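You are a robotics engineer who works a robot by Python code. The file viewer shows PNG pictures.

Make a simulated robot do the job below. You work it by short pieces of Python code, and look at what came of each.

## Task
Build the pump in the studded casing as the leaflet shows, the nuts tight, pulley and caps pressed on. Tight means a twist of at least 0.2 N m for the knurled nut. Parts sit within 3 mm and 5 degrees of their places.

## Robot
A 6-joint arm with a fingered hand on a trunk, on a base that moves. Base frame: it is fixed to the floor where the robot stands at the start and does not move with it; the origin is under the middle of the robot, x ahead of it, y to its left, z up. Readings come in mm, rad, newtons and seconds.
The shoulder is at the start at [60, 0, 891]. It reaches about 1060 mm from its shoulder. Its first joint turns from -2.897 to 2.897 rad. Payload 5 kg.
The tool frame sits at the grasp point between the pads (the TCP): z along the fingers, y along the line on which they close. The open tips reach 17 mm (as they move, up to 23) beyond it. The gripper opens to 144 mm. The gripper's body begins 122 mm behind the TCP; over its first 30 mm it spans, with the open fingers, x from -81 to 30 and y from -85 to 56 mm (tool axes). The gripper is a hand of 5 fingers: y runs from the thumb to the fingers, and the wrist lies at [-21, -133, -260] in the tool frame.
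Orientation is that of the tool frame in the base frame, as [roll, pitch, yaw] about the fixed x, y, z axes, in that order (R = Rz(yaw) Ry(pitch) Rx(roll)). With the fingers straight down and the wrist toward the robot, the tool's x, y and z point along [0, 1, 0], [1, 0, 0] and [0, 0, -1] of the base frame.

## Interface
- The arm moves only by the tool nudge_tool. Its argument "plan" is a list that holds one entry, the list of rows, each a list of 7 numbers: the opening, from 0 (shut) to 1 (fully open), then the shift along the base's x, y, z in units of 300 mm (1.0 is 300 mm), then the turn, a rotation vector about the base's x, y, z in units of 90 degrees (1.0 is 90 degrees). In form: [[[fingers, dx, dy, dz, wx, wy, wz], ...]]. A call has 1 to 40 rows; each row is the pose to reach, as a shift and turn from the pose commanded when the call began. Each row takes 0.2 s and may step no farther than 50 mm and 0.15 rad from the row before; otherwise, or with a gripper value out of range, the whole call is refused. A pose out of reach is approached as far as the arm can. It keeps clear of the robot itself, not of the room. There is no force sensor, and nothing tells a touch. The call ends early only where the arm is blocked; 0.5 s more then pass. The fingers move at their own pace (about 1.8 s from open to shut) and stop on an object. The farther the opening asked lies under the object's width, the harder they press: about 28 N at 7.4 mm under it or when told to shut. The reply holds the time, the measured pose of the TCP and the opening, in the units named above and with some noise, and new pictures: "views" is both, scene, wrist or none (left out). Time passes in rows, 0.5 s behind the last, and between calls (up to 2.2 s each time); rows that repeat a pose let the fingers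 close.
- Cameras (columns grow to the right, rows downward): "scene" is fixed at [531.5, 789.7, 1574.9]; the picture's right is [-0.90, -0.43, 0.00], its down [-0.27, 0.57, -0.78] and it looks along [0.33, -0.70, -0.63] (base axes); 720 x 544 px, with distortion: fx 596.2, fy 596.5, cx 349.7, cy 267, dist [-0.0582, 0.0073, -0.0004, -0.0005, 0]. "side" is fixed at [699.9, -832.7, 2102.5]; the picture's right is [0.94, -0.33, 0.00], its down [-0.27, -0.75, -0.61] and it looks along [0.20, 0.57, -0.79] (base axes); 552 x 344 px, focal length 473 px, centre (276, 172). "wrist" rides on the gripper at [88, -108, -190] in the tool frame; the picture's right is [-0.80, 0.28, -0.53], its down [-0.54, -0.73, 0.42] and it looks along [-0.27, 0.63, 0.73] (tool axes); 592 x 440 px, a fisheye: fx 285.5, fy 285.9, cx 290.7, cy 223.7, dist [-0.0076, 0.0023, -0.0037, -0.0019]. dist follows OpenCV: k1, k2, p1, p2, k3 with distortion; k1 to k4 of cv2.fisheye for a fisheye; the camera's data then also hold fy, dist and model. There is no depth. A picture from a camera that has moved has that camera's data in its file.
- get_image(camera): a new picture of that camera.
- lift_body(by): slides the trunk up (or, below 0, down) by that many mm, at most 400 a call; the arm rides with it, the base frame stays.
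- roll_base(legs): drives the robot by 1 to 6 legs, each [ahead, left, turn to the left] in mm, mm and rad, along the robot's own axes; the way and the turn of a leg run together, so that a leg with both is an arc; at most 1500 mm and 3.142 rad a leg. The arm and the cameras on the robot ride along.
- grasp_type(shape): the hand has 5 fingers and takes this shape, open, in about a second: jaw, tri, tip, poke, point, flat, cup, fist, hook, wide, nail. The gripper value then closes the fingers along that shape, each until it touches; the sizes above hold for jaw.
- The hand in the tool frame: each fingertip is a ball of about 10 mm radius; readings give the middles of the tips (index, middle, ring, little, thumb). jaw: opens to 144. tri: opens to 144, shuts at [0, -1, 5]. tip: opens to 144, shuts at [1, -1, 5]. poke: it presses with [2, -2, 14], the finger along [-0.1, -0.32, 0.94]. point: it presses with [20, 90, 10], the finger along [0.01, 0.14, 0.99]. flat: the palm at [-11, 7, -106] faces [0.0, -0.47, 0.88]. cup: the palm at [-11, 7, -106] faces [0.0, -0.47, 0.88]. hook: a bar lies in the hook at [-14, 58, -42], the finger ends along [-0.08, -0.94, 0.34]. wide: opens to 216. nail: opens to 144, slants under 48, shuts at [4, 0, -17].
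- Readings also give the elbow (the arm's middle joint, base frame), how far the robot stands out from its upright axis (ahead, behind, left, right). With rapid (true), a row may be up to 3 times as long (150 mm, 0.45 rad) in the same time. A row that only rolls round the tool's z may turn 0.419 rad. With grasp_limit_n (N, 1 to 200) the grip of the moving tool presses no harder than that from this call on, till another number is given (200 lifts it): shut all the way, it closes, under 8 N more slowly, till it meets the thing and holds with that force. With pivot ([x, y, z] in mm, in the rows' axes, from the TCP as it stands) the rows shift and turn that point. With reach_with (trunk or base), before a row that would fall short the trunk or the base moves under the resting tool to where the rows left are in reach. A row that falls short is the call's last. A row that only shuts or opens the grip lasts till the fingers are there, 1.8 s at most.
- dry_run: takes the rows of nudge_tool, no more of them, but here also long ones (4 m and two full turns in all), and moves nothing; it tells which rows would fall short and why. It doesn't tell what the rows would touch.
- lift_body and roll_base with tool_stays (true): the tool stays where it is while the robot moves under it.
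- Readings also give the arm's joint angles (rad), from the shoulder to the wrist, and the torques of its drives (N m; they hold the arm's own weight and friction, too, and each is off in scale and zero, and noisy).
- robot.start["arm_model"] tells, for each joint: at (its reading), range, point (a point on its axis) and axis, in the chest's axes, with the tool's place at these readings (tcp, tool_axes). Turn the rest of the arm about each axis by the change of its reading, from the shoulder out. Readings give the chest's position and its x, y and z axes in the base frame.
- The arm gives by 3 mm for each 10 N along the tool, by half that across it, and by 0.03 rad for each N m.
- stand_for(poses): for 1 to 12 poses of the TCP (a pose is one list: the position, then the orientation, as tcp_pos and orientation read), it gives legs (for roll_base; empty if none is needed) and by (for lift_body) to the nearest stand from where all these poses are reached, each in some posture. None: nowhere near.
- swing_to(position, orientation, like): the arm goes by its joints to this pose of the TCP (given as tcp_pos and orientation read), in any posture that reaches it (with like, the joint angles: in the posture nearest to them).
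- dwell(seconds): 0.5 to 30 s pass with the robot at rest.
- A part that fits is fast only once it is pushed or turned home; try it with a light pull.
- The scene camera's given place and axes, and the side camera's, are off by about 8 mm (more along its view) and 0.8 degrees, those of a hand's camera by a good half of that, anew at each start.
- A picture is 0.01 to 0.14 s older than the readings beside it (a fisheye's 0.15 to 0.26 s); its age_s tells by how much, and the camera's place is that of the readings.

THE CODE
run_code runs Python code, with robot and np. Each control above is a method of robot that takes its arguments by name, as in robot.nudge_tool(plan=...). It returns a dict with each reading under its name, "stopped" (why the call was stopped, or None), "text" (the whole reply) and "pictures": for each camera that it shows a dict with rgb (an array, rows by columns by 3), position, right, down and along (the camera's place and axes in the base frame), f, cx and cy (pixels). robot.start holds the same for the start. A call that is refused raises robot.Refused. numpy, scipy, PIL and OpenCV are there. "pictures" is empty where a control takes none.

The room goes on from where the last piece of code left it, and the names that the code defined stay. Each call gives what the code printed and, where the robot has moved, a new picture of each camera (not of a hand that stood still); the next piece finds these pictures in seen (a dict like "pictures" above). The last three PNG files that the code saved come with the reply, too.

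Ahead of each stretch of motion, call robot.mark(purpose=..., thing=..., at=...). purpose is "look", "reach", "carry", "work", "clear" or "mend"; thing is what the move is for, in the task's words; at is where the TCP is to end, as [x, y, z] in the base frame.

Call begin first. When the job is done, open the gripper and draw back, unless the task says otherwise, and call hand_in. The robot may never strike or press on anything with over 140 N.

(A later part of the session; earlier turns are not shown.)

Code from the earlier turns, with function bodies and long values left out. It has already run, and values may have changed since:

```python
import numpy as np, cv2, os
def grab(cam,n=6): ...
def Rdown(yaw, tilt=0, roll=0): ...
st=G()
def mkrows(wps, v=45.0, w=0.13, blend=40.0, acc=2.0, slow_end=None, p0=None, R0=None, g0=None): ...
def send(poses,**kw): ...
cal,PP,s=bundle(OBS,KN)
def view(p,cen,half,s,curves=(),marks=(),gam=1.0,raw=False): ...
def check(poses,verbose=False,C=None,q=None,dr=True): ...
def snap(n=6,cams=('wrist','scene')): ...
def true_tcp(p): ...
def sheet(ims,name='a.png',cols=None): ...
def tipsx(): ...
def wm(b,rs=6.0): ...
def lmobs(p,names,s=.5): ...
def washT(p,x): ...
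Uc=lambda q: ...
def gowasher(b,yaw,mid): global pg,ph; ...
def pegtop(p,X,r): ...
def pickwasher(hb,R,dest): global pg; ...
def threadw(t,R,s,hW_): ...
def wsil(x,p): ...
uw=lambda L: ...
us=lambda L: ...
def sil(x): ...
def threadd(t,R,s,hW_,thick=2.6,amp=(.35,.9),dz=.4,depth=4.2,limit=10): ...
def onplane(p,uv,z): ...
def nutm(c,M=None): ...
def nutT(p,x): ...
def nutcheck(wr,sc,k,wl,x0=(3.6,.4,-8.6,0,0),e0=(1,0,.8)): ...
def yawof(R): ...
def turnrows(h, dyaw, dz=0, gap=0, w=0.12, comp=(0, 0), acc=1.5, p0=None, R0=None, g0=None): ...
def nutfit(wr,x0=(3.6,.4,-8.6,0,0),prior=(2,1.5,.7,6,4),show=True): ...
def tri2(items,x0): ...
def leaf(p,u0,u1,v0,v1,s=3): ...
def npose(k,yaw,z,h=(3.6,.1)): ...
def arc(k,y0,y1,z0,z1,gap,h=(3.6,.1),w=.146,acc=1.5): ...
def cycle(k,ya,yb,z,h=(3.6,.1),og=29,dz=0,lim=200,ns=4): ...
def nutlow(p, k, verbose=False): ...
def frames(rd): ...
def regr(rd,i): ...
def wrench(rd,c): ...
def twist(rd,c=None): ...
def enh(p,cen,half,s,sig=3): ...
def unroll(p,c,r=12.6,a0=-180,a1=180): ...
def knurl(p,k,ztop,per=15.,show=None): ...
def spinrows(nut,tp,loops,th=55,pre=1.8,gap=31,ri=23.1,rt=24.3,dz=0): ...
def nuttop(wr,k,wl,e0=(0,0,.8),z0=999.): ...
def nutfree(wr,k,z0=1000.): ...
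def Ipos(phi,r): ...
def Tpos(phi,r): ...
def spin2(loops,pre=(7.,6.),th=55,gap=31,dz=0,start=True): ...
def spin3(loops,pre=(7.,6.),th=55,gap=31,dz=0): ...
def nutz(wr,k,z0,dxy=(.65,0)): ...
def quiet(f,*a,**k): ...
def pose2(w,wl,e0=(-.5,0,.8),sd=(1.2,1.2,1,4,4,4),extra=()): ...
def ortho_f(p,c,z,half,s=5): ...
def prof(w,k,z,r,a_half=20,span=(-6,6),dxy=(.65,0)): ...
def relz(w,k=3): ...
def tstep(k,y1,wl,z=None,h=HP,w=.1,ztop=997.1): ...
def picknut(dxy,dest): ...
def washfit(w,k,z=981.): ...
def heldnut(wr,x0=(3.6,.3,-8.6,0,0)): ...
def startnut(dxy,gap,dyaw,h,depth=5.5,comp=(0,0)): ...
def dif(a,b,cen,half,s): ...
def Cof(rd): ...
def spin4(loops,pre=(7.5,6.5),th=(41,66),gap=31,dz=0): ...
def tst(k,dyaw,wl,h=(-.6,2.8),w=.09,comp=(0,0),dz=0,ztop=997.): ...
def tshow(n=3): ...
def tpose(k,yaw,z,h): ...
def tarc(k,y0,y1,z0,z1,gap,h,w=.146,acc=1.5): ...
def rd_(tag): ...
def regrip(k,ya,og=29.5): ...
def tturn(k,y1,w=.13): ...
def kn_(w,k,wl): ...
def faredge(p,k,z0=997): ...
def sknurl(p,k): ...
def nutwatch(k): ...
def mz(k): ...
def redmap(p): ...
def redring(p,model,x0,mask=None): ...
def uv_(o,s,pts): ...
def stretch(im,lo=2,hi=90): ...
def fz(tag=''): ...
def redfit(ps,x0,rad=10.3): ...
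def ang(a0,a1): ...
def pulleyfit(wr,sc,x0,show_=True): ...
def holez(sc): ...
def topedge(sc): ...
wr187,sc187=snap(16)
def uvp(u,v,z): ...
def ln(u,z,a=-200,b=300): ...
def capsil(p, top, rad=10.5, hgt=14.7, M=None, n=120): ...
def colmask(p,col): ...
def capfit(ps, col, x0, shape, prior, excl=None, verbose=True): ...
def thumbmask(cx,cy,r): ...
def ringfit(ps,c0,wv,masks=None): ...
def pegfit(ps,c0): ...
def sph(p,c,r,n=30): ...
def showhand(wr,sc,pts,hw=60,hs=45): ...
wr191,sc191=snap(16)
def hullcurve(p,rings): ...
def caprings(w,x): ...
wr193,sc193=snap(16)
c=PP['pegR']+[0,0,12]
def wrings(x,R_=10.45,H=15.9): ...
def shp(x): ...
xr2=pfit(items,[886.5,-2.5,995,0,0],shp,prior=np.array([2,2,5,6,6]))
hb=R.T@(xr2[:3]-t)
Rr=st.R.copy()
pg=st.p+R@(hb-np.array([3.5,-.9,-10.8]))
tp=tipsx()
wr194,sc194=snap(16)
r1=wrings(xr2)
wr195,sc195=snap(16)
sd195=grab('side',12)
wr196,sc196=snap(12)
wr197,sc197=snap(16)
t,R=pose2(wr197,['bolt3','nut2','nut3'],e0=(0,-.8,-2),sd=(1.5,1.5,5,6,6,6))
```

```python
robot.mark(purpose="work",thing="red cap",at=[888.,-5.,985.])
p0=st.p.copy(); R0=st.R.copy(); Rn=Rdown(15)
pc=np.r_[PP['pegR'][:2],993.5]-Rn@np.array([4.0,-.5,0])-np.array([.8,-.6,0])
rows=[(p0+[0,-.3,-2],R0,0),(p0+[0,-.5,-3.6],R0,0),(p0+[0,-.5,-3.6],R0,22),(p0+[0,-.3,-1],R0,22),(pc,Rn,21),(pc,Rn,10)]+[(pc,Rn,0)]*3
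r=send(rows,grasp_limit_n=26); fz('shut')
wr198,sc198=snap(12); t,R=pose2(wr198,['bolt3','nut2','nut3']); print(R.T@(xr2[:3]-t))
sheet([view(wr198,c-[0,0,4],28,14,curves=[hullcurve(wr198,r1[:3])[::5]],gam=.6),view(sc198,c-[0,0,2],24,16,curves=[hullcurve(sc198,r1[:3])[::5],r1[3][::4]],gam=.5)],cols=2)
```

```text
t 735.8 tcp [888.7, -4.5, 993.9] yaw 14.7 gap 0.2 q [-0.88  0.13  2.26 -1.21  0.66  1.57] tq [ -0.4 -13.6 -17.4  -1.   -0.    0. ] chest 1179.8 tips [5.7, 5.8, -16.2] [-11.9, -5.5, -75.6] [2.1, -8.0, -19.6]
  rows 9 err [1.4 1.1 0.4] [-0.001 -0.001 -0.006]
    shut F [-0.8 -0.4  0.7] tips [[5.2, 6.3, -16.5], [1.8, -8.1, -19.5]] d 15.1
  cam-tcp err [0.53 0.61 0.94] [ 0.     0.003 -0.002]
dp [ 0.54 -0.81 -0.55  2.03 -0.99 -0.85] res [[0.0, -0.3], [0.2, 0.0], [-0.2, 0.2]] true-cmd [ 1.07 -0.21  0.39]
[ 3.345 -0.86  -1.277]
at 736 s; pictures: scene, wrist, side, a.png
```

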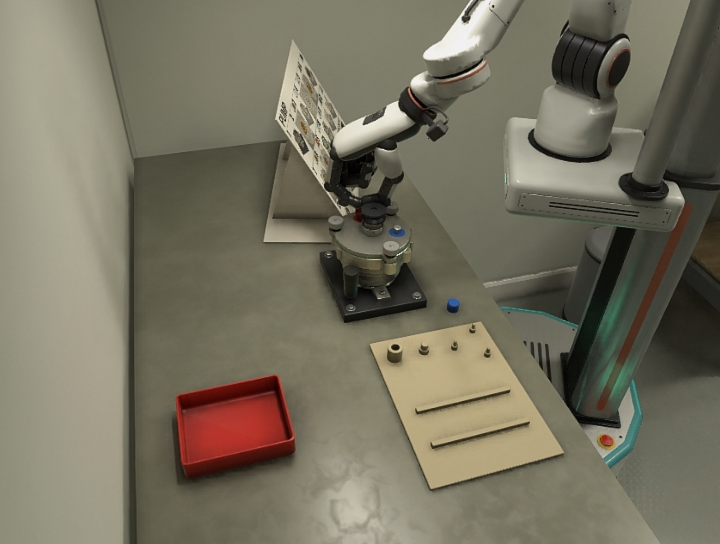

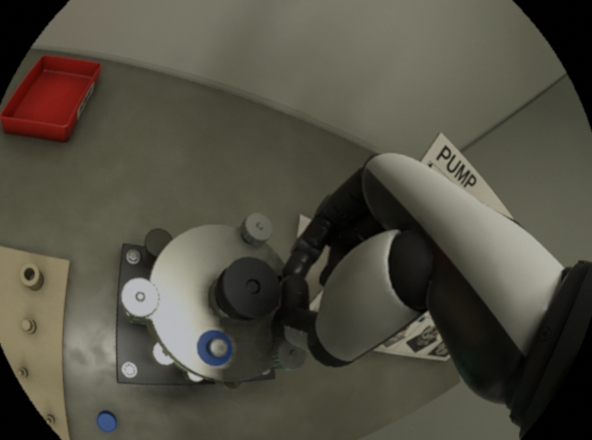

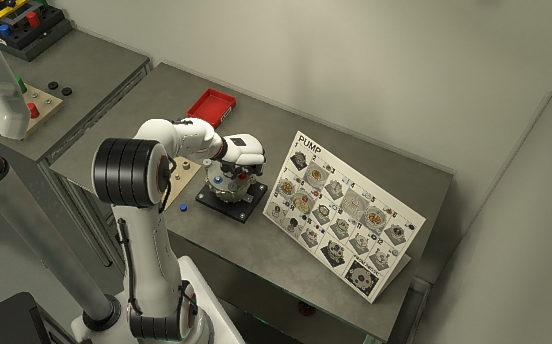

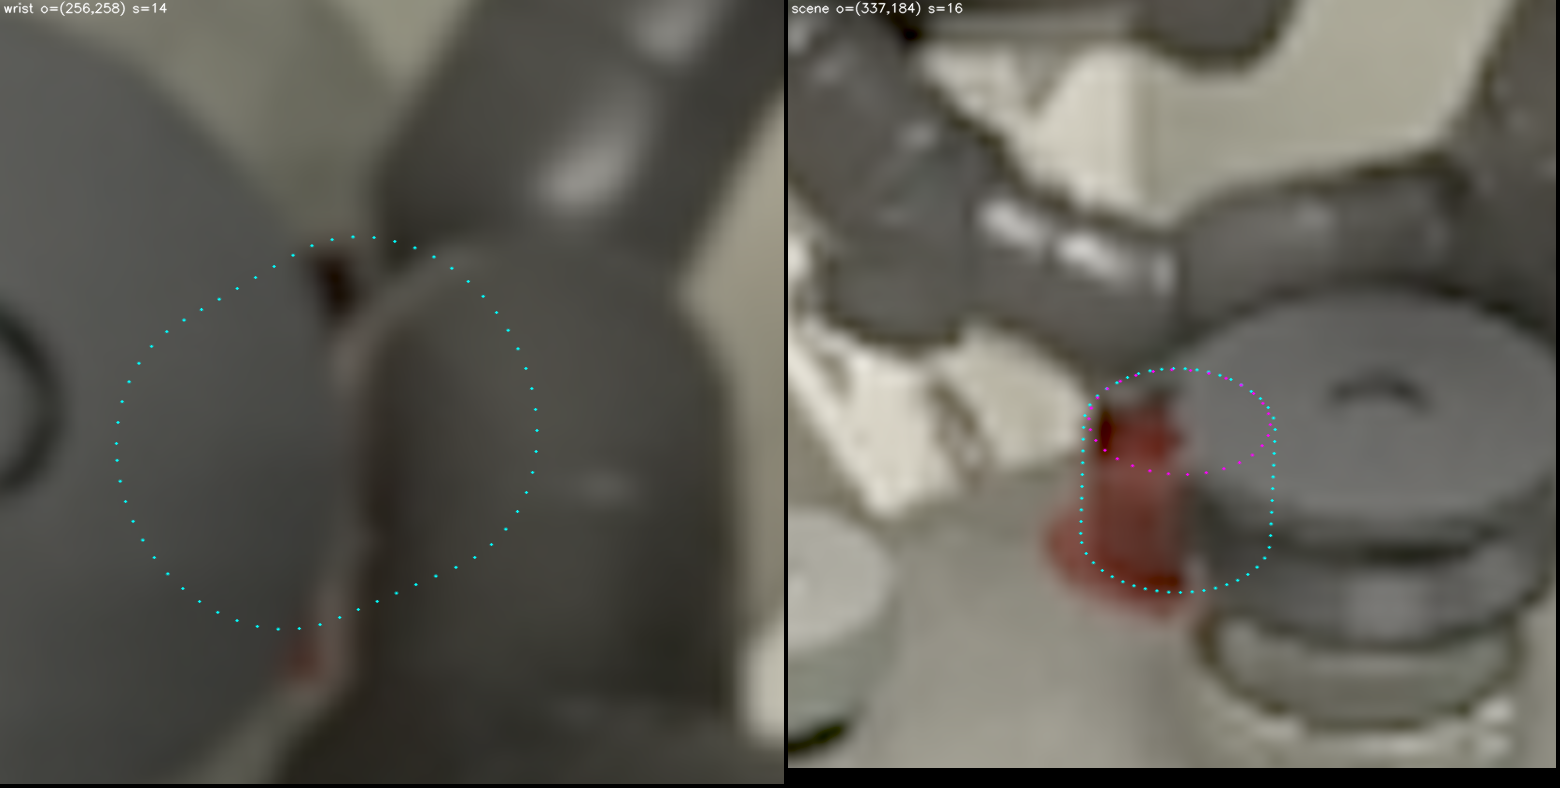

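```python
p0=st.p+st.R@np.array([-.5,-1.5,0])
r=send(mkrows([(p0-[0,0,2],st.R,0),(p0-[0,0,20],st.R,0)],v=4,blend=1,acc=1)); fz('pressed')
wr199,sc199=snap(12); t,R=pose2(wr199,['bolt3','nut2','nut3'],e0=(0,-.8,12),sd=(1.5,1.5,5,6,6,6)); print(R.T@(xr2[:3]-t)); sd199=grab('side',12)
sheet([view(sd199,c-[0,0,4],24,16,curves=[hullcurve(sd199,r1[:3])[::5]],gam=.6),view(sc199,c-[0,0,2],24,16,curves=[hullcurve(sc199,r1[:3])[::5],r1[3][::4]],gam=.5)],cols=2)
```

```text
t 737.4 tcp [887.4, -6.2, 986.8] yaw 14.5 gap 0.2 q [-0.88  0.14  2.27 -1.27  0.64  1.66] tq [-3.6 -5.2 -6.8  0.2 -0.8 -0.3] chest 1180.2 tips [6.1, 4.5, -17.7] [-12.1, -3.3, -83.7] [2.9, -8.2, -20.8]
  rows 7 err [ 1.5  0.3 13.3] [ 0.016 -0.007 -0.009]
    pressed F [ -5.9   0.6 -17. ] tips [[5.2, 5.6, -18.5], [2.5, -7.5, -20.5]] d 13.5
  cam-tcp err [ 1.29  0.27 14.08] [ 0.017 -0.006 -0.005]
dp [ 0.27  0.04 -1.91  1.25 -0.58  0.35] res [[0.0, -0.1], [0.1, 0.0], [-0.1, -0.0]] true-cmd [ 1.56  0.31 12.17]
[ 3.617  0.127 -9.447]
at 737 s; pictures: scene, wrist, side, a.png
```

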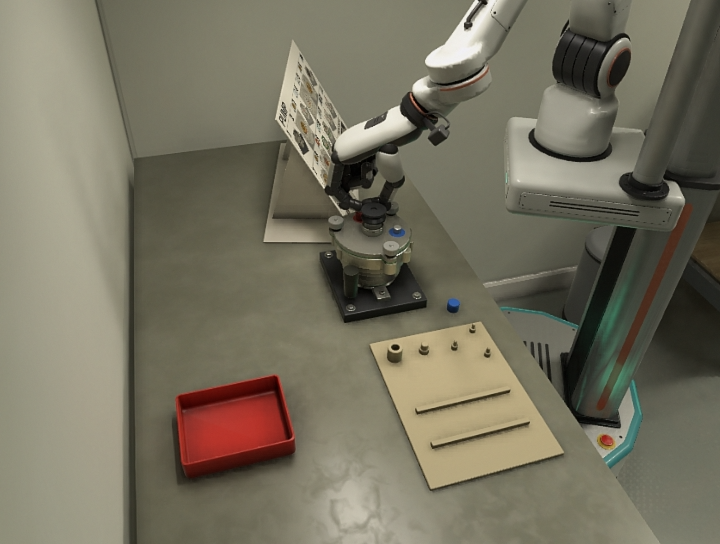

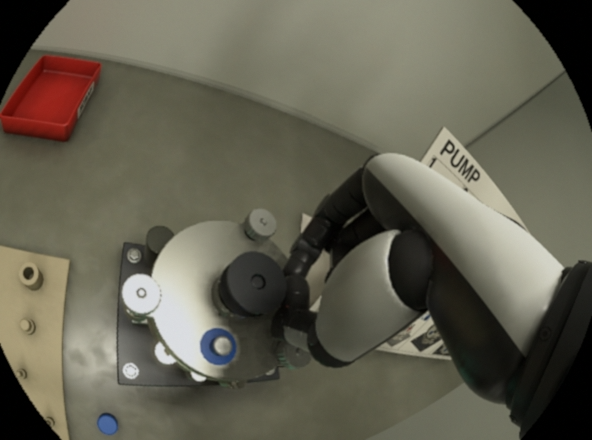

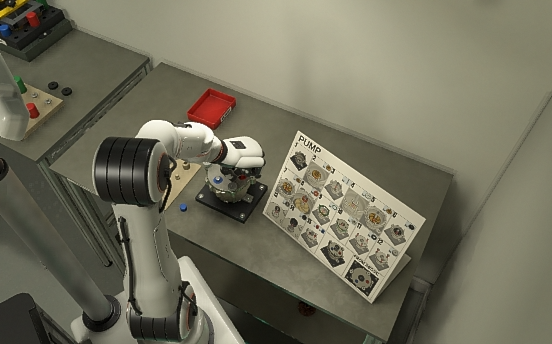

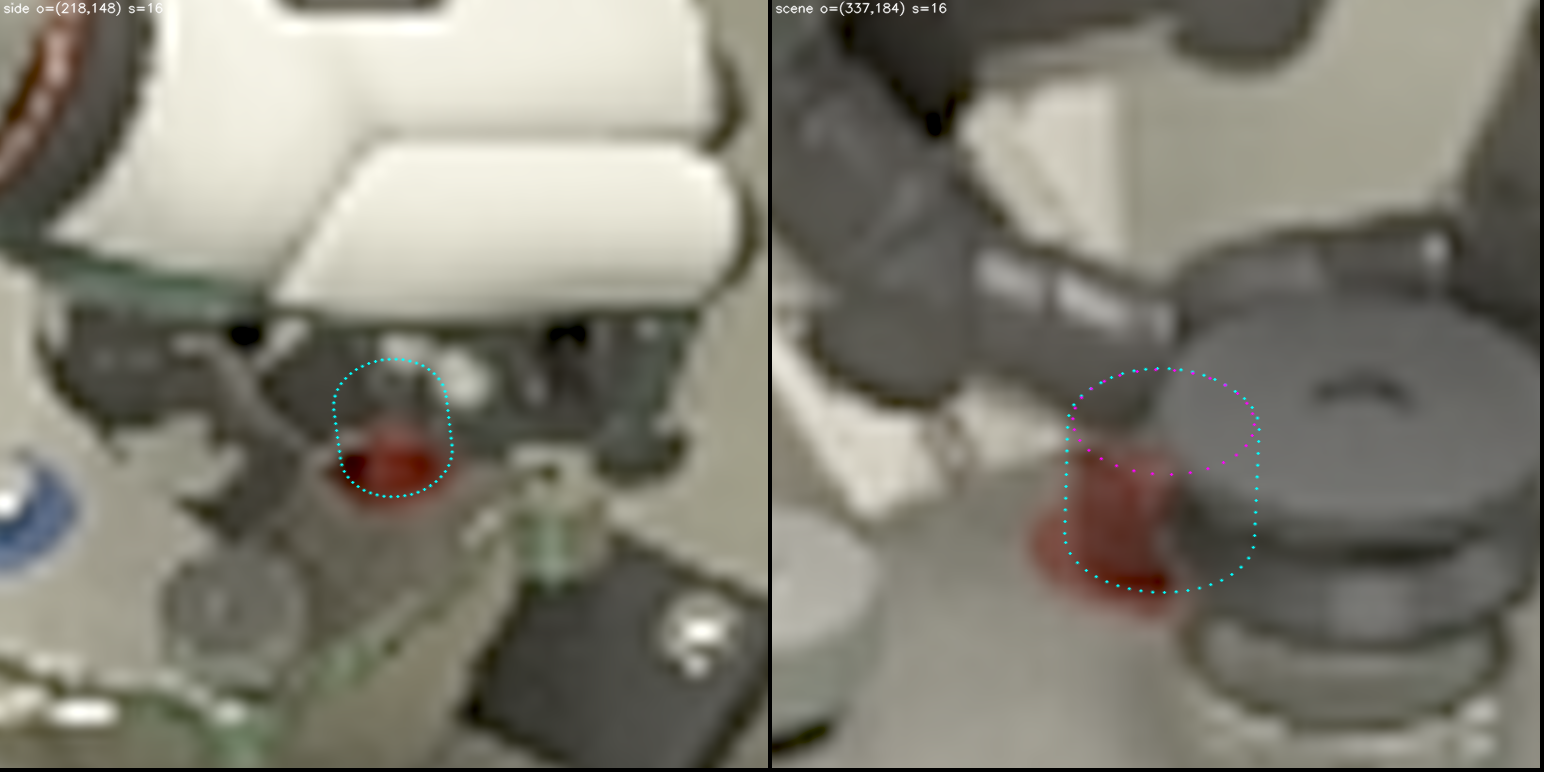

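```python
p1=st.p+[1.8,0,-10]
r=send(mkrows([(p1,st.R,0)],v=3,acc=1)+[(p1,st.R,0)]*3); fz('pressed')
wr200,sc200=snap(12); t,R=pose2(wr200,['bolt3','nut2','nut3'],e0=(0,-.8,20),sd=(1.5,1.5,5,6,6,6)); print(R.T@(xr2[:3]-t)); sd200=grab('side',12)
sheet([view(sd200,c-[0,0,4],24,16,curves=[hullcurve(sd200,r1[:3])[::5]],gam=.6),view(sc200,c-[0,0,2],24,16,curves=[hullcurve(sc200,r1[:3])[::5],r1[3][::4]],gam=.5)],cols=2)
```

```text
t 739.1 tcp [889.1, -5.8, 984.7] yaw 14.7 gap 2.6 q [-0.88  0.15  2.28 -1.3   0.62  1.69] tq [-0.   0.4 -1.   0.5 -0.7 -0.4] chest 1179.4 tips [6.5, 3.7, -19.2] [-12.1, -3.3, -83.7] [3.0, -9.0, -20.2]
  rows 8 err [ 1.4  0.7 21.2] [ 0.027 -0.01  -0.006]
!! check time: 739.1
tcp_pos: [889.1, -5.8, 984.7]
orientation: [3.125, -0.024, 1.827]
finger_gap: 2.6
shape: nail
fingertips: [[6.5, 3.7, -19.2], [-12.1, -3.3, -83.7], [-36.5, -6.3, -93.0], [-52.8, -7.8, -100.6], [3.0, -9.0, -20.2]]
joint angles: [-0.876, 0.147, 0.0, 2.278, -1.297, 0.621, 1.691]
joint torques: [-0.03, 0.37, -0.83, -0.98, 0.49, -0.73, -0.38]
elbow: [639.6, -340.2, 1526.8]
joints allow a turn about the tool's z of: [2.967, -4.538]
trunk travel left (down, up): [-590.0, 0.0]
robot x, y, heading: [543.6, -433.9, 0.265]
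stands out: [513.0, 319.0, 426.0, 319.0]
chest position: [541.7, -437.2, 1179.4]
chest axes: [[0.9654, 0.2609, 0.002], [-0.2609, 0.9654, 0.0006], [-0.0018, -0.0011, 1.0]]
    pressed F [ -0.2   1.9 -31.1] tips [[6.7, 4.1, -19.5], [2.8, -8.3, -21.5]] d 13.2
  cam-tcp err [ 1.26  1.07 22.18] [ 0.028 -0.009 -0.001]
dp [ 0.57 -0.76 -2.13  3.24 -1.88 -1.62] res [[0.0, -0.2], [0.1, 0.0], [-0.1, 0.0]] true-cmd [ 1.83  0.31 20.05]
[  4.319  -1.752 -11.544]
at 739 s; pictures: scene, wrist, side, a.png
```

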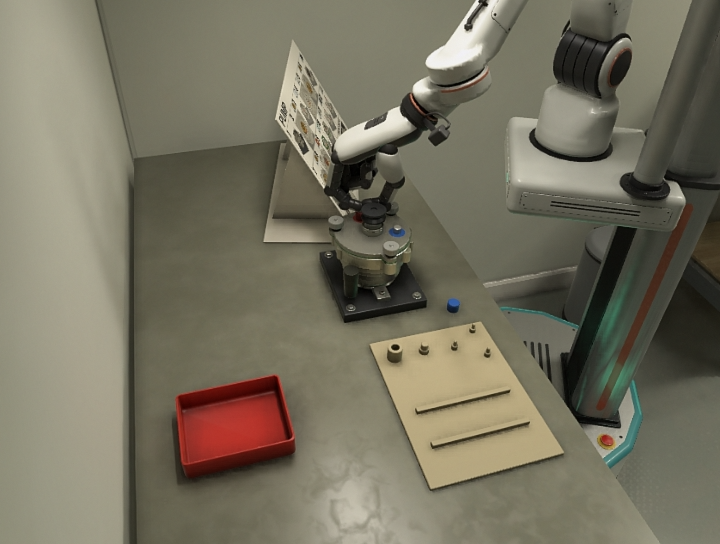

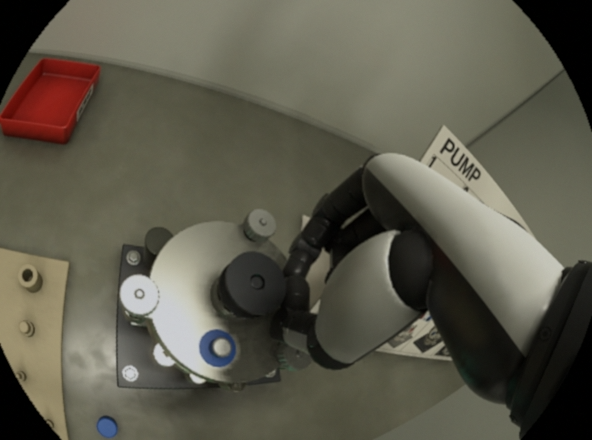

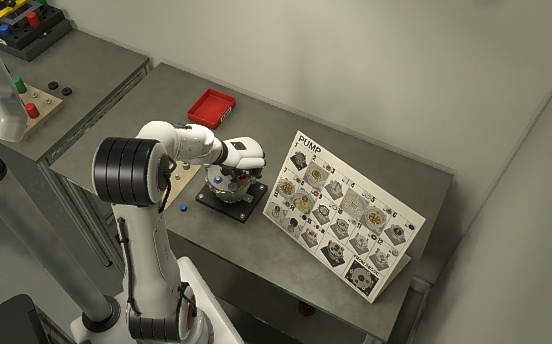

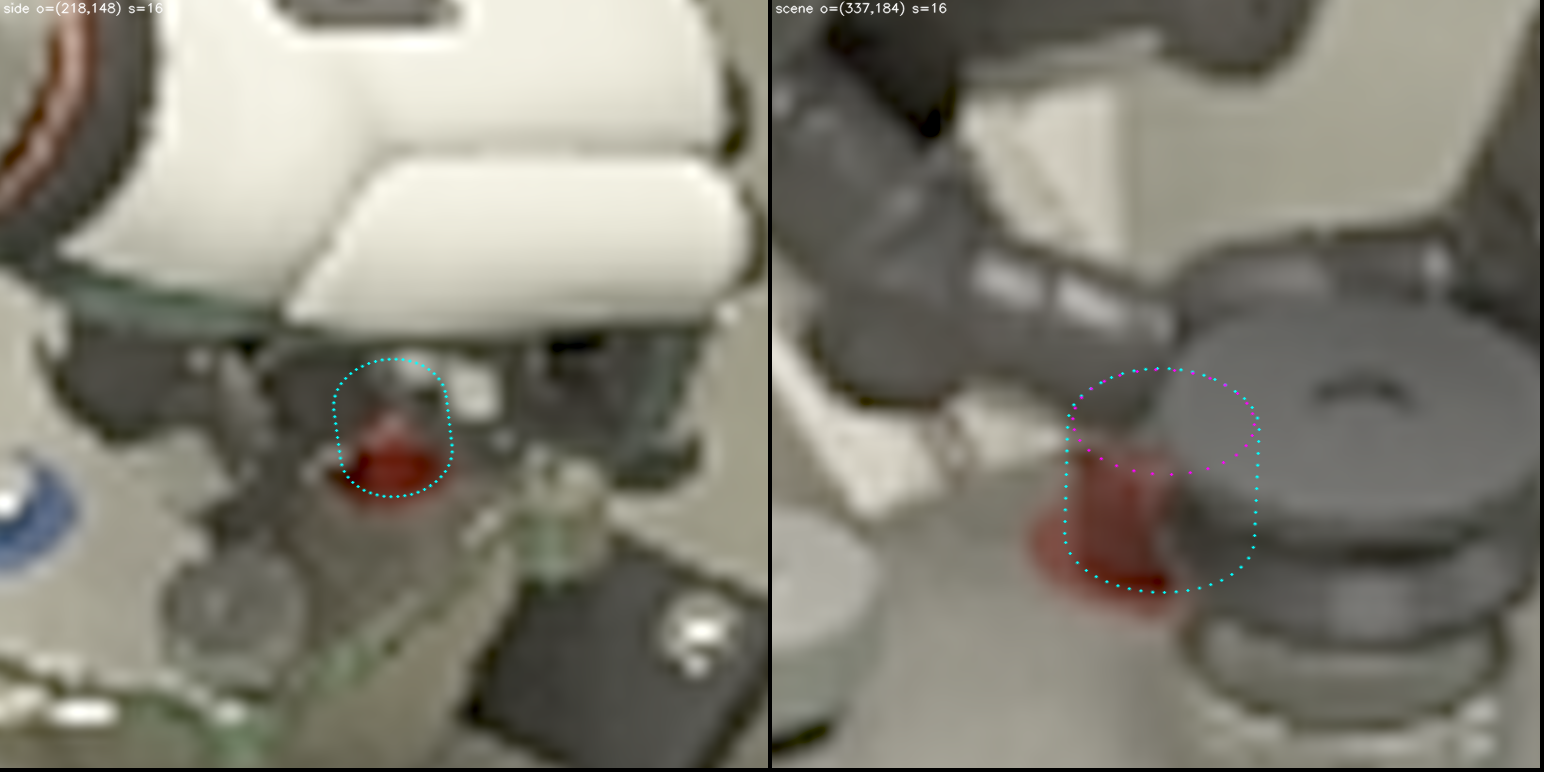

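```python
Rn=Rdown(14)
pg=np.r_[PP['pegR'][:2],984.6]-Rn@np.array([3.4,-.7,0])-np.array([.9,-.5,0])
pu=np.r_[pg[:2],993.]
rows=mkrows([(np.r_[st.p[:2]-[.8,0],986],st.R,0),(pu,Rn,0)],v=6,blend=3,acc=1.2)+[(pu,Rn,16),(pu,Rn,24),(pu-[0,0,3],Rn,24),(pg,Rn,24)]
r=send(rows); fz('open')
wr201,sc201=snap(16); t,R=pose2(wr201,['bolt3','nut2','nut3']); print(R.T@(xr2[:3]-t)); sd201=grab('side',12)
sheet([view(wr201,c-[0,0,4],28,14,curves=[hullcurve(wr201,r1[:3])[::5]],gam=.6),view(sc201,c-[0,0,12],16,25,curves=[hullcurve(sc201,r1[:3])[::5],r1[3][::4]],gam=.5),view(sc193,c-[0,0,12],16,25,curves=[hullcurve(sc193,r1[:3])[::5],r1[3][::4]],gam=.5),view(sd201,c-[0,0,12],16,25,curves=[hullcurve(sd201,r1[:3])[::5]],gam=.6)],cols=2)
```

```text
t 742.8 tcp [886.1, -6.0, 984.0] yaw 13.9 gap 21.6 q [-0.89  0.14  2.26 -1.25  0.66  1.63] tq [ -0.1 -13.6 -17.2  -1.2  -0.1   0.1] chest 1179.2 tips [2.8, 22.8, -15.2] [-11.5, -5.2, -67.2] [2.6, -22.9, -18.1]
  rows 11 err [-1.1 -0.9 -0.6] [ 0.001 -0.    -0.001]
    open F [ 1.1  1.1 -0.6] tips [[2.6, 23.2, -16.4], [2.6, -22.2, -18.4]] d 45.4
  cam-tcp err [-0.42 -1.45  0.44] [0.003 0.    0.001]
dp [ 0.15  0.2  -0.31  1.27 -0.36 -0.52] res [[-0.0, -0.2], [0.1, 0.0], [-0.1, 0.2]] true-cmd [-0.27 -1.24  0.14]
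[  3.534   0.648 -10.427]
at 743 s; pictures: scene, wrist, side, a.png
```

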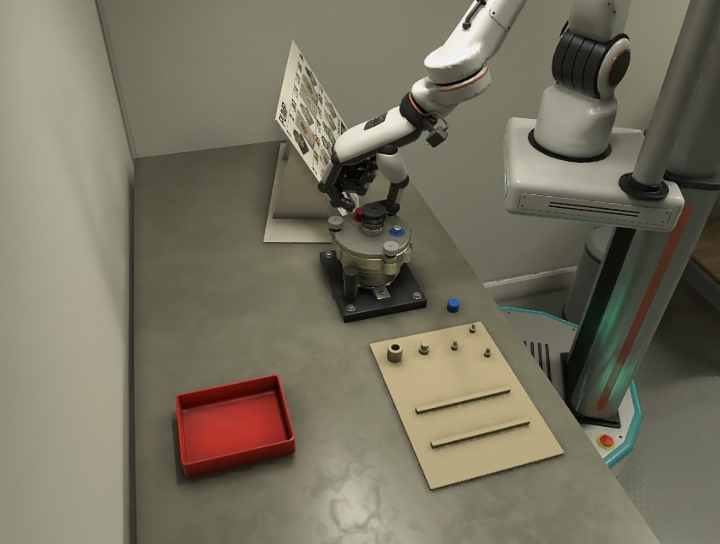

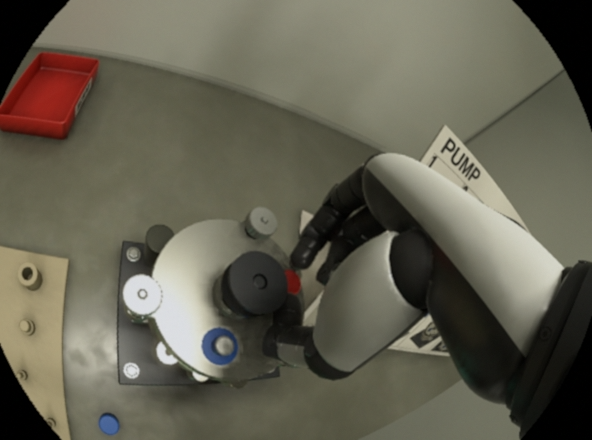

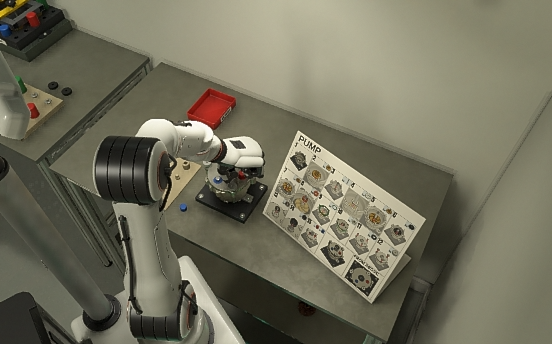

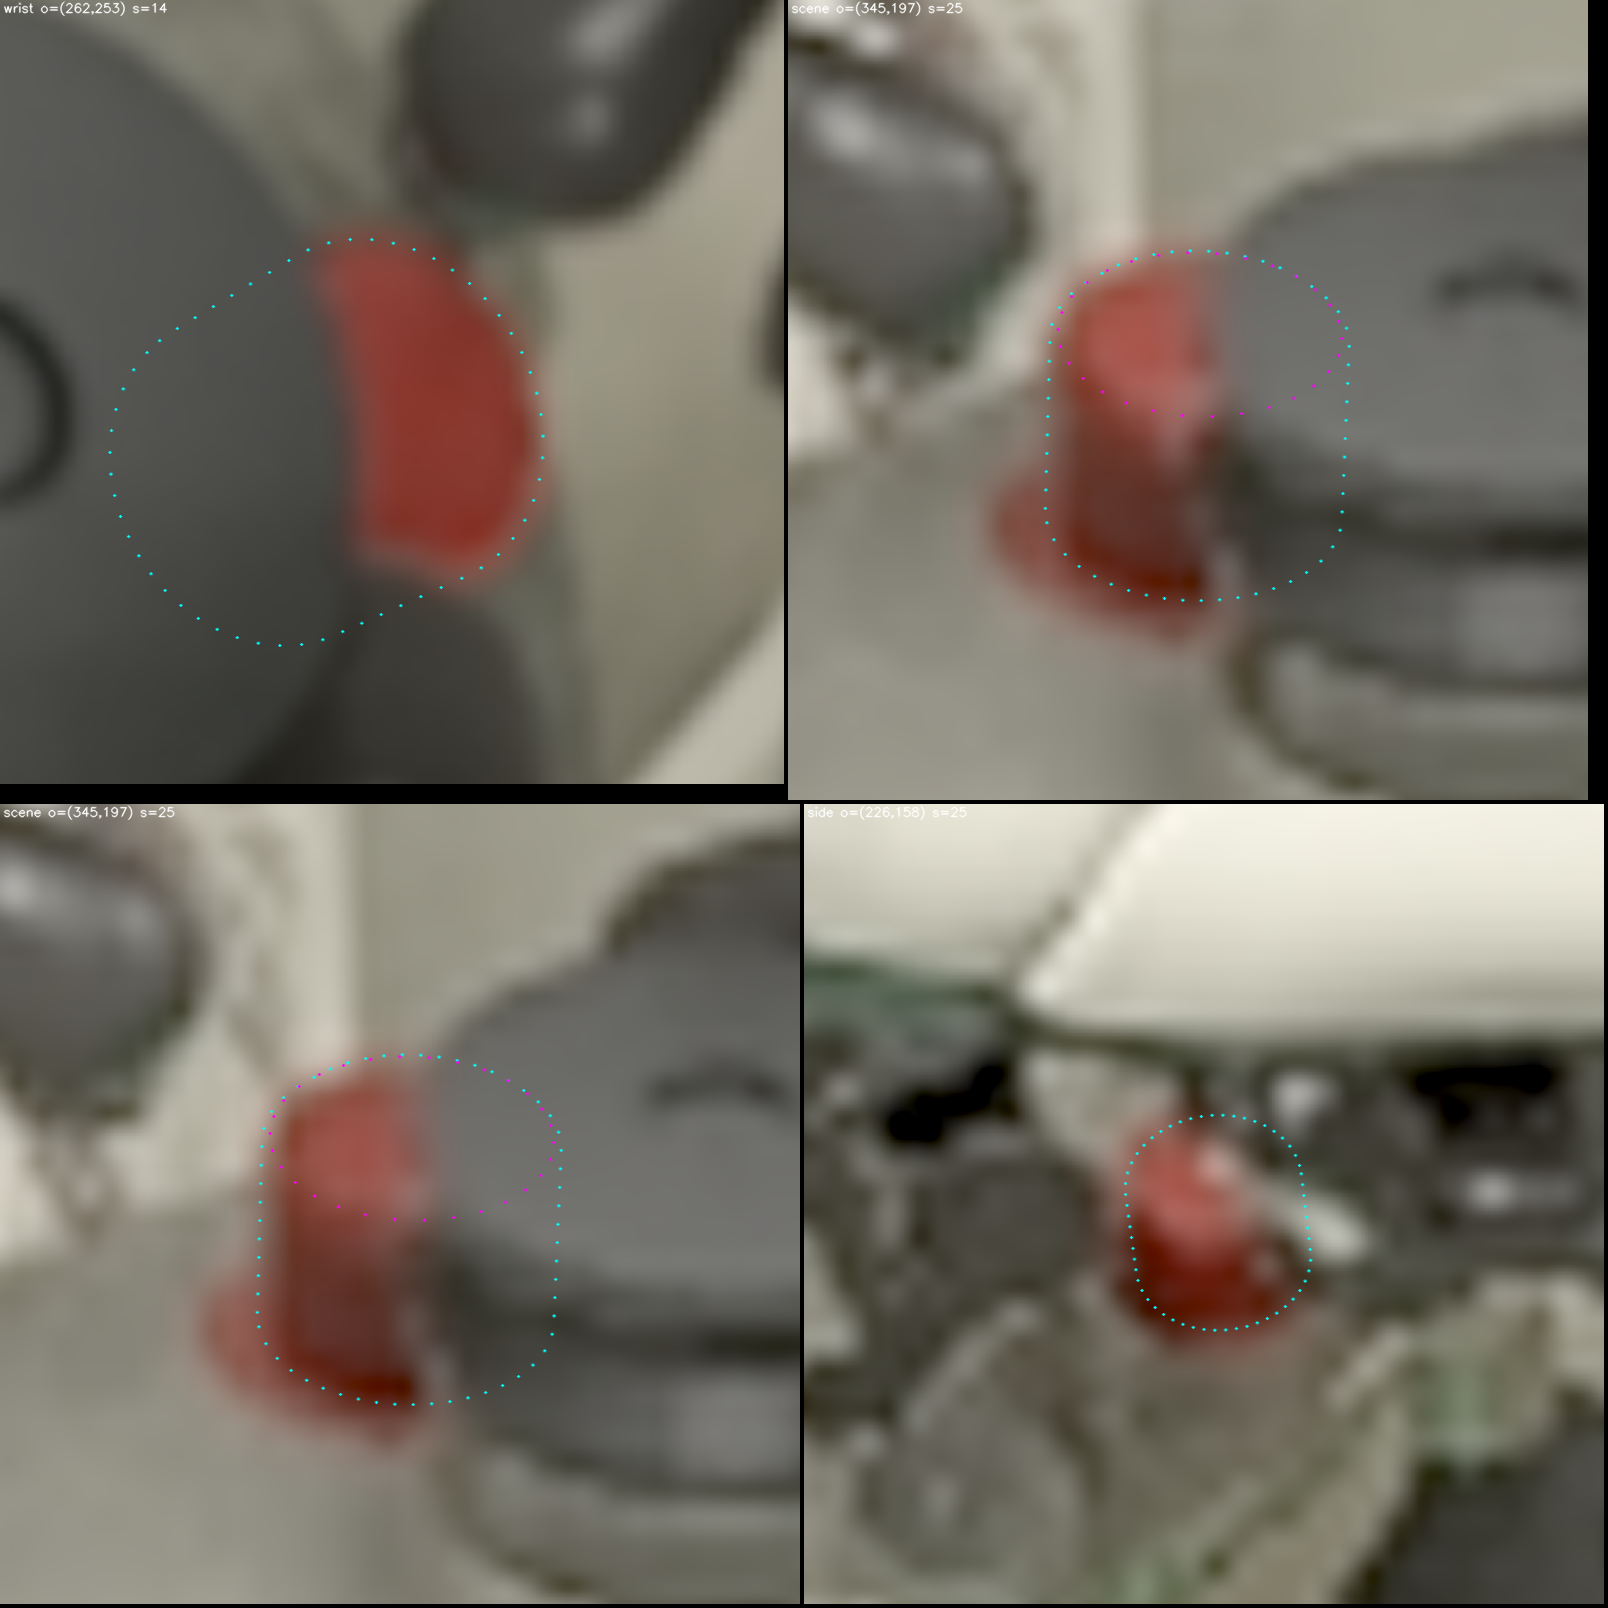

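```python
Rr=st.R.copy(); pg=st.p+Rr@np.array([.2,.7,.3])
r=send([(pg,Rr,19)]+[(pg,Rr,0)]*4+[(pg+[0,0,1.2],Rr,0),(pg+[0,0,2.5],Rr,0),(pg+[0,0,3.8],Rr,0)],grasp_limit_n=16); fz('pulled')
wr202,sc202=snap(16); t,R=pose2(wr202,['bolt3','nut2','nut3'],e0=(0,-.8,-1),sd=(1.5,1.5,4,6,6,6)); print(R.T@(xr2[:3]-t))
sheet([view(wr202,c-[0,0,4],28,14,curves=[hullcurve(wr202,r1[:3])[::5]],gam=.6),view(sc202,c-[0,0,12],16,25,curves=[hullcurve(sc202,r1[:3])[::5],r1[3][::4]],gam=.5)],cols=2)
```

```text
t 745.0 tcp [888.3, -6.2, 986.0] yaw 13.9 gap 10.2 q [-0.88  0.14  2.26 -1.24  0.66  1.62] tq [ -3.6 -15.2 -17.5  -0.8  -0.1   0. ] chest 1180.8 tips [3.8, 16.4, -14.9] [-12.2, -6.2, -73.4] [3.3, -18.0, -16.8]
  rows 8 err [ 0.5 -1.4 -2.1] [ 0.001 -0.    -0.002]
    pulled F [-6.  -1.2  5.4] tips [[3.9, 16.6, -14.9], [3.1, -17.6, -16.9]] d 34.3
  cam-tcp err [ 0.76 -2.39 -1.43] [ 0.001  0.001 -0.002]
dp [ 0.8   1.31 -1.53  2.79 -1.   -0.34] res [[-0.0, -0.1], [0.1, 0.0], [-0.1, 0.0]] true-cmd [ 1.56 -1.08 -2.96]
[  3.616  -1.879 -10.023]
at 745 s; pictures: scene, wrist, side, a.png
```

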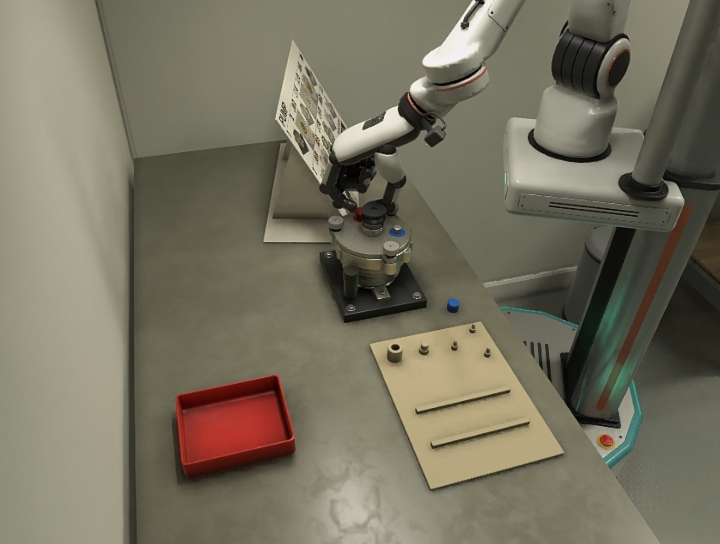

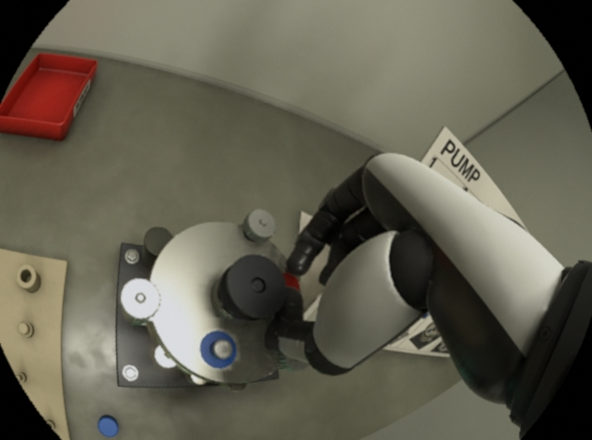

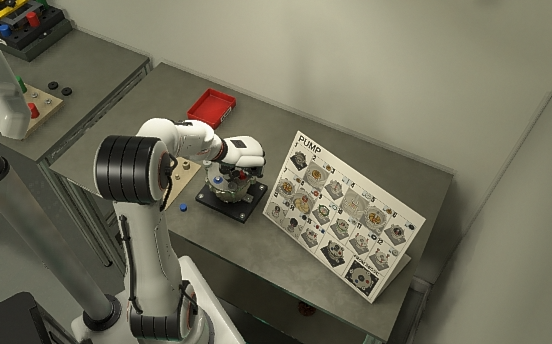

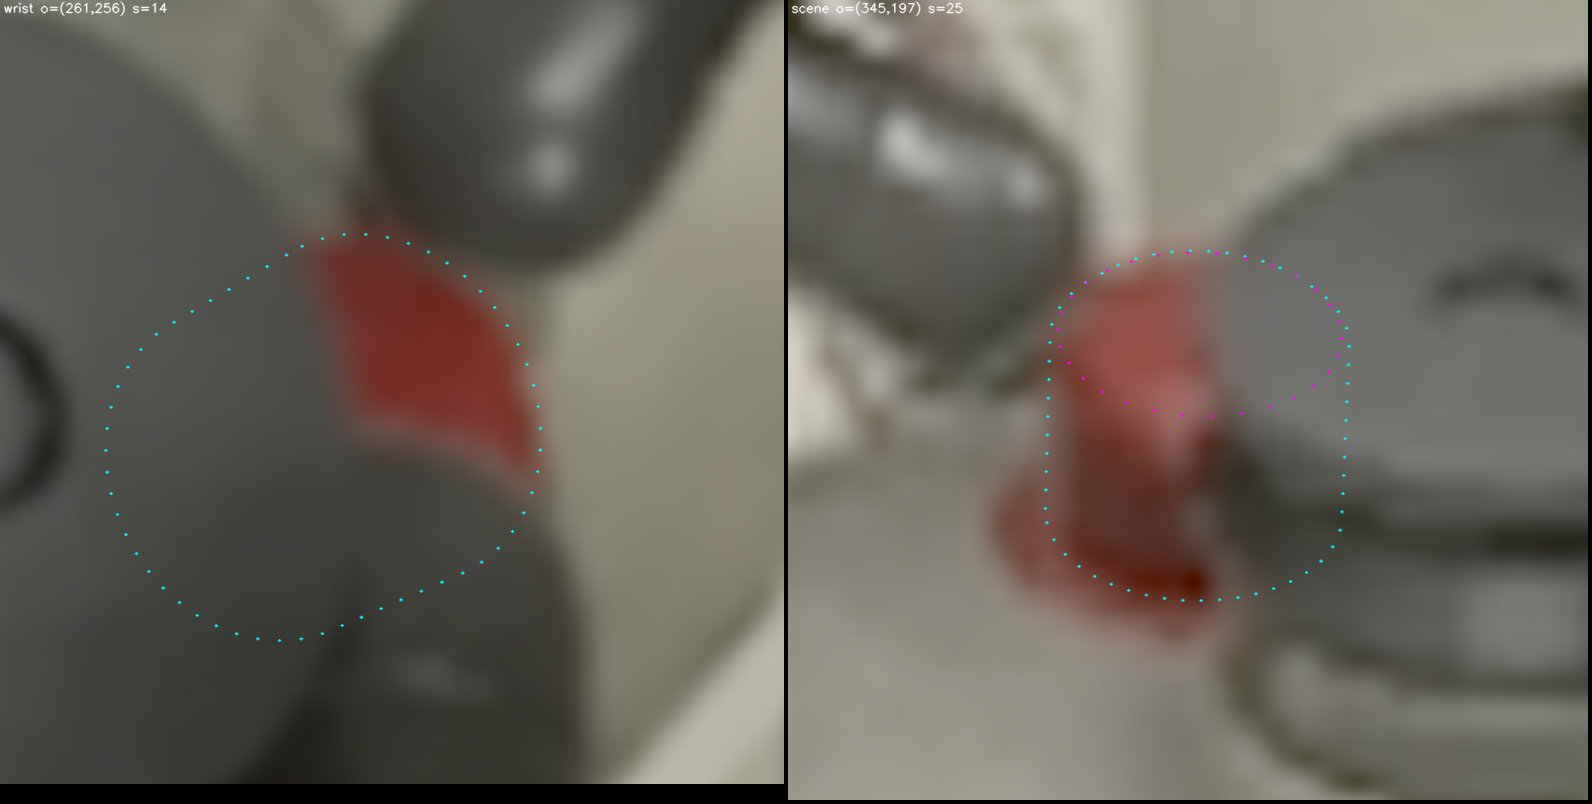

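```python
PP['blue']=np.array([695.0,22.4,876.7])
xs=capfit([sc187,wr191,wr193,wr201],'blue',[0,0,0,10.4],lambda x:(PP['blue']+x[:3],None,x[3],15.7+x[2]),(5,5,2,1))
Rg=Rdown(-103); e=np.array([-1.2,-.4,.6]); WC=np.array([3.5,-.8,-11.2])
pg=PP['blue']+np.r_[xs[:2],0]-Rg@WC-e
p0,R0=st.p-[0,0,2.5],st.R.copy()
rows=[(p0,R0,22),(p0,R0,25)]+mkrows([(p0+[0,-1,68],R0,27),(np.r_[pg[:2]+[25,0],1045],Rdown(-95),27),(pg+[0,0,70],Rg,27),(pg+[0,0,12],Rg,27)],v=40,blend=[22,50,35],slow_end=(12,12),p0=p0,g0=25)
q=check(rows)
for p,R,g in rows: print(p.round(0),round(yawof(R)))
pp=PP['pegB']+[0,0,7]-Rg@WC
check(mkrows([(pg+[0,0,170],Rg,0),(pp+[0,0,60],Rg,0),(pp,Rg,0)],p0=pg,R0=Rg),q=q,dr=False)
```

```text
capfit [-1.08 -0.16 -0.39 10.41]
n 26 min clear [209  41 340] max dq 0.14 min|q6| 0.66 q end [-1.14  0.77  0.    1.61 -0.48  1.68  2.67]
every row is in reach
[888.  -5. 986.] 14
[888.  -5. 986.] 14
[888.  -5. 995.] 14
[ 888.   -5. 1024.] 14
[ 880.   -4. 1050.] 9
[ 869.   -3. 1053.] 2
[ 858.   -1. 1052.] -5
[ 846.    1. 1052.] -12
[ 835.    3. 1051.] -20
[ 824.    5. 1050.] -27
[ 812.    7. 1050.] -34
[ 801.    9. 1049.] -41
[ 790.   10. 1049.] -48
[ 779.   12. 1048.] -56
[ 767.   14. 1048.] -63
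[ 756.   16. 1046.] -70
[ 744.   18. 1044.] -77
[ 733.   20. 1038.] -84
[ 720.   21. 1027.] -91
[ 707.   23. 1001.] -98
[698.  23. 963.] -101
[693.  23. 927.] -103
[692.  23. 903.] -103
[692.  23. 888.] -103
[692.  23. 880.] -103
[692.  23. 877.] -103
n 10 min clear [232 133 286] max dq 0.11 min|q6| 1.68 q end [-0.94  0.64  0.    1.53 -0.73  1.97  2.38]
at 745 s; pictures: scene, wrist, side
```

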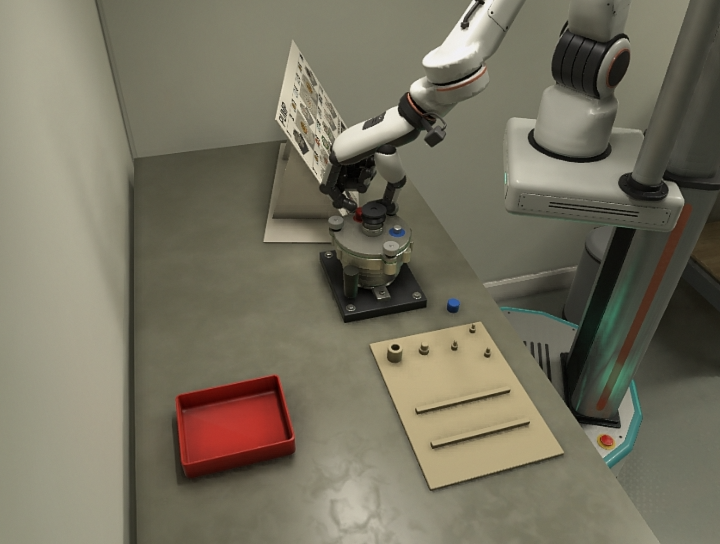

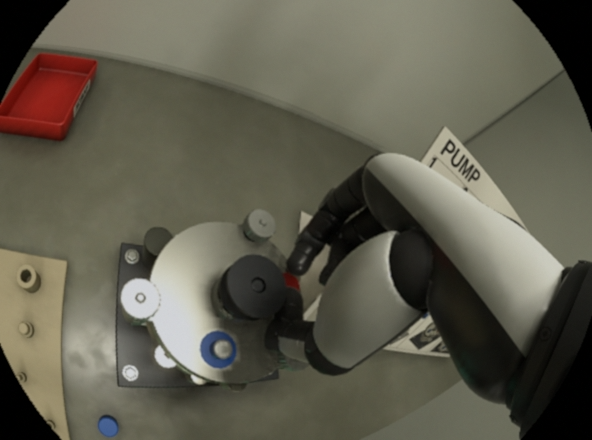

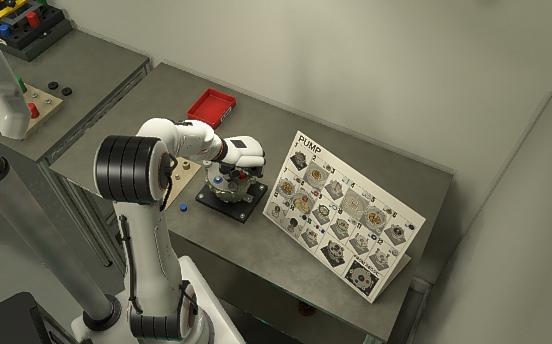

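```python
robot.mark(purpose="reach",thing="blue cap",at=[float(v) for v in pg])
r=send(rows)
wr203,sc203=snap(12)
t,R=pose2(wr203,['bolt2','nut2','nut1'],e0=(-1.2,-.4,.6)) if False else true_tcp(wr203)
PP['blue']=PP['blue']+np.r_[xs[:2],0]
xw=capfit([wr203],'blue',[0,0,10.5],lambda x:(PP['blue']+[x[0],x[1],0],None,x[2],15.7),(5,5,.5),excl=[thumbmask(286.5,309,17)])
hb=R.T@(PP['blue']+[xw[0],xw[1],0]-t); print(t-st.p,hb)
sheet([view(wr203,PP['blue'],35,10,curves=[capsil(wr203,PP['blue']+[xw[0],xw[1],0],xw[2],15.7)],gam=.6),view(sc203,PP['blue'],35,10,gam=.6)],cols=2)
```

```text
t 751.3 tcp [691.2, 21.2, 878.7] yaw -103.1 gap 26.3 q [-1.14  0.76  1.62 -0.48  1.69  2.67] tq [ -0.2 -20.1 -12.1   0.1   1.1  -0.1] chest 1180.9 tips [3.0, 24.2, -15.9] [-13.7, -6.5, -66.9] [3.0, -24.5, -17.1]
  rows 26 err [-0.3 -1.4  1.8] [-0.005 -0.001 -0.001]
  cam-tcp err [0.48 0.22 1.72] [-0.006 -0.004  0.001]
capfit [2.74 1.14 9.51]
[0.479 0.221 1.718] [ 4.404 -1.548  1.932]
at 751 s; pictures: scene, wrist, side, a.png
```

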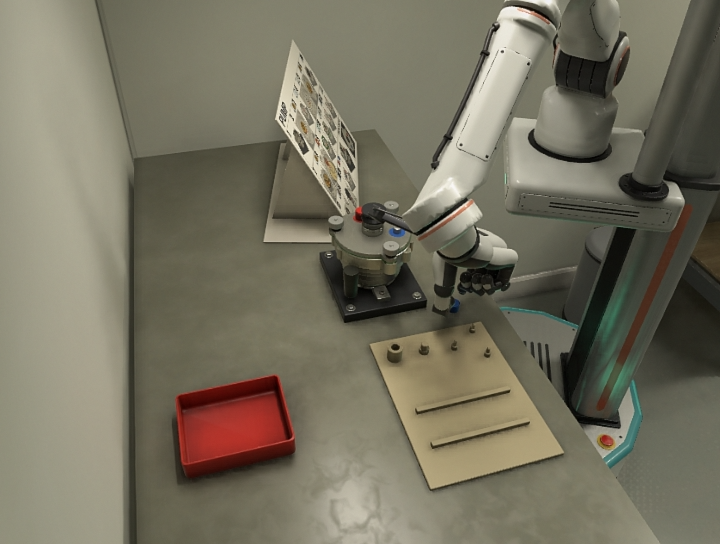

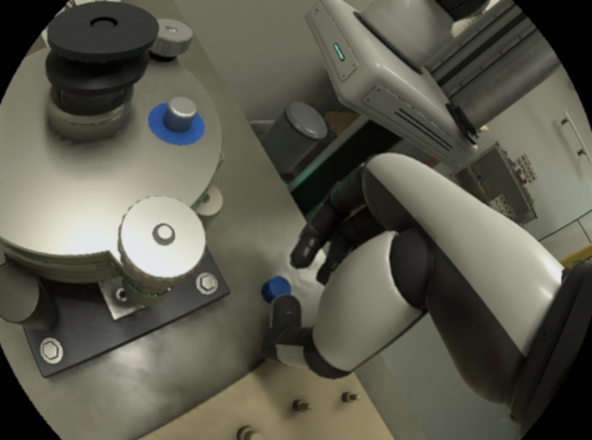

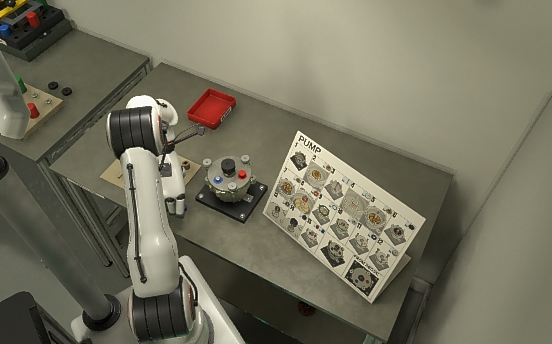

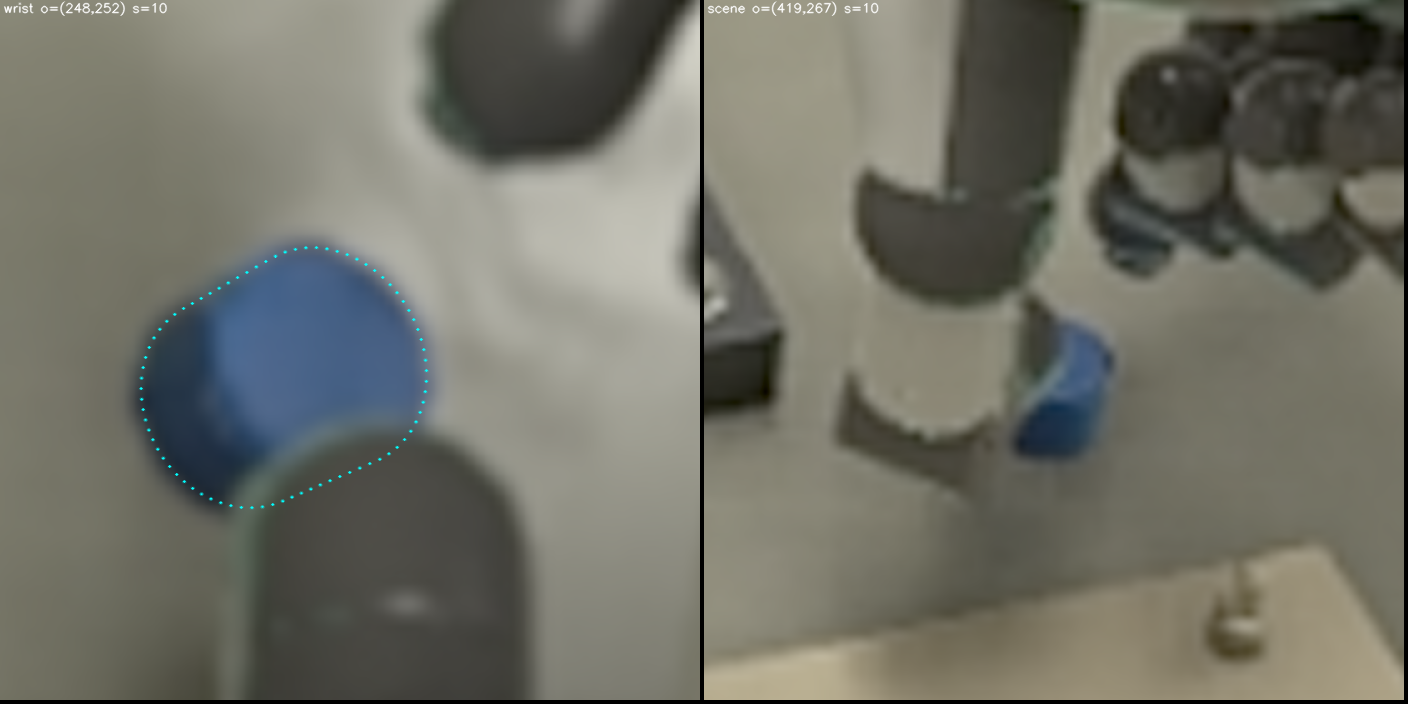

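```python
t,R=pose2(wr203,['bolt2','bolt3','nut2'],e0=(-1.2,-.4,.6),sd=(1.5,1.5,1.2,5,5,5))
xw=capfit([wr203],'blue',[0,0,10.],lambda x:(PP['blue']+[x[0],x[1],0],None,x[2],15.7),(5,5,.5),excl=[thumbmask(286.5,309,17)])
hb=R.T@(PP['blue']+[xw[0],xw[1],0]-t); print(t-st.p,hb)
sheet([view(wr203,np.array([125.,85.]),(110,85),7,gam=.55)])
```

```text
dp [-1.95 -1.1  -0.56 -0.7  -0.56 -0.56] res [[0.0, -0.0], [-0.0, -0.0], [0.0, 0.0]] true-cmd [-1.47 -0.88  1.15]
capfit [1.09 0.27 9.48]
[-1.466 -0.875  1.155] [ 4.651 -1.832  1.372]
at 751 s; pictures: a.png
```

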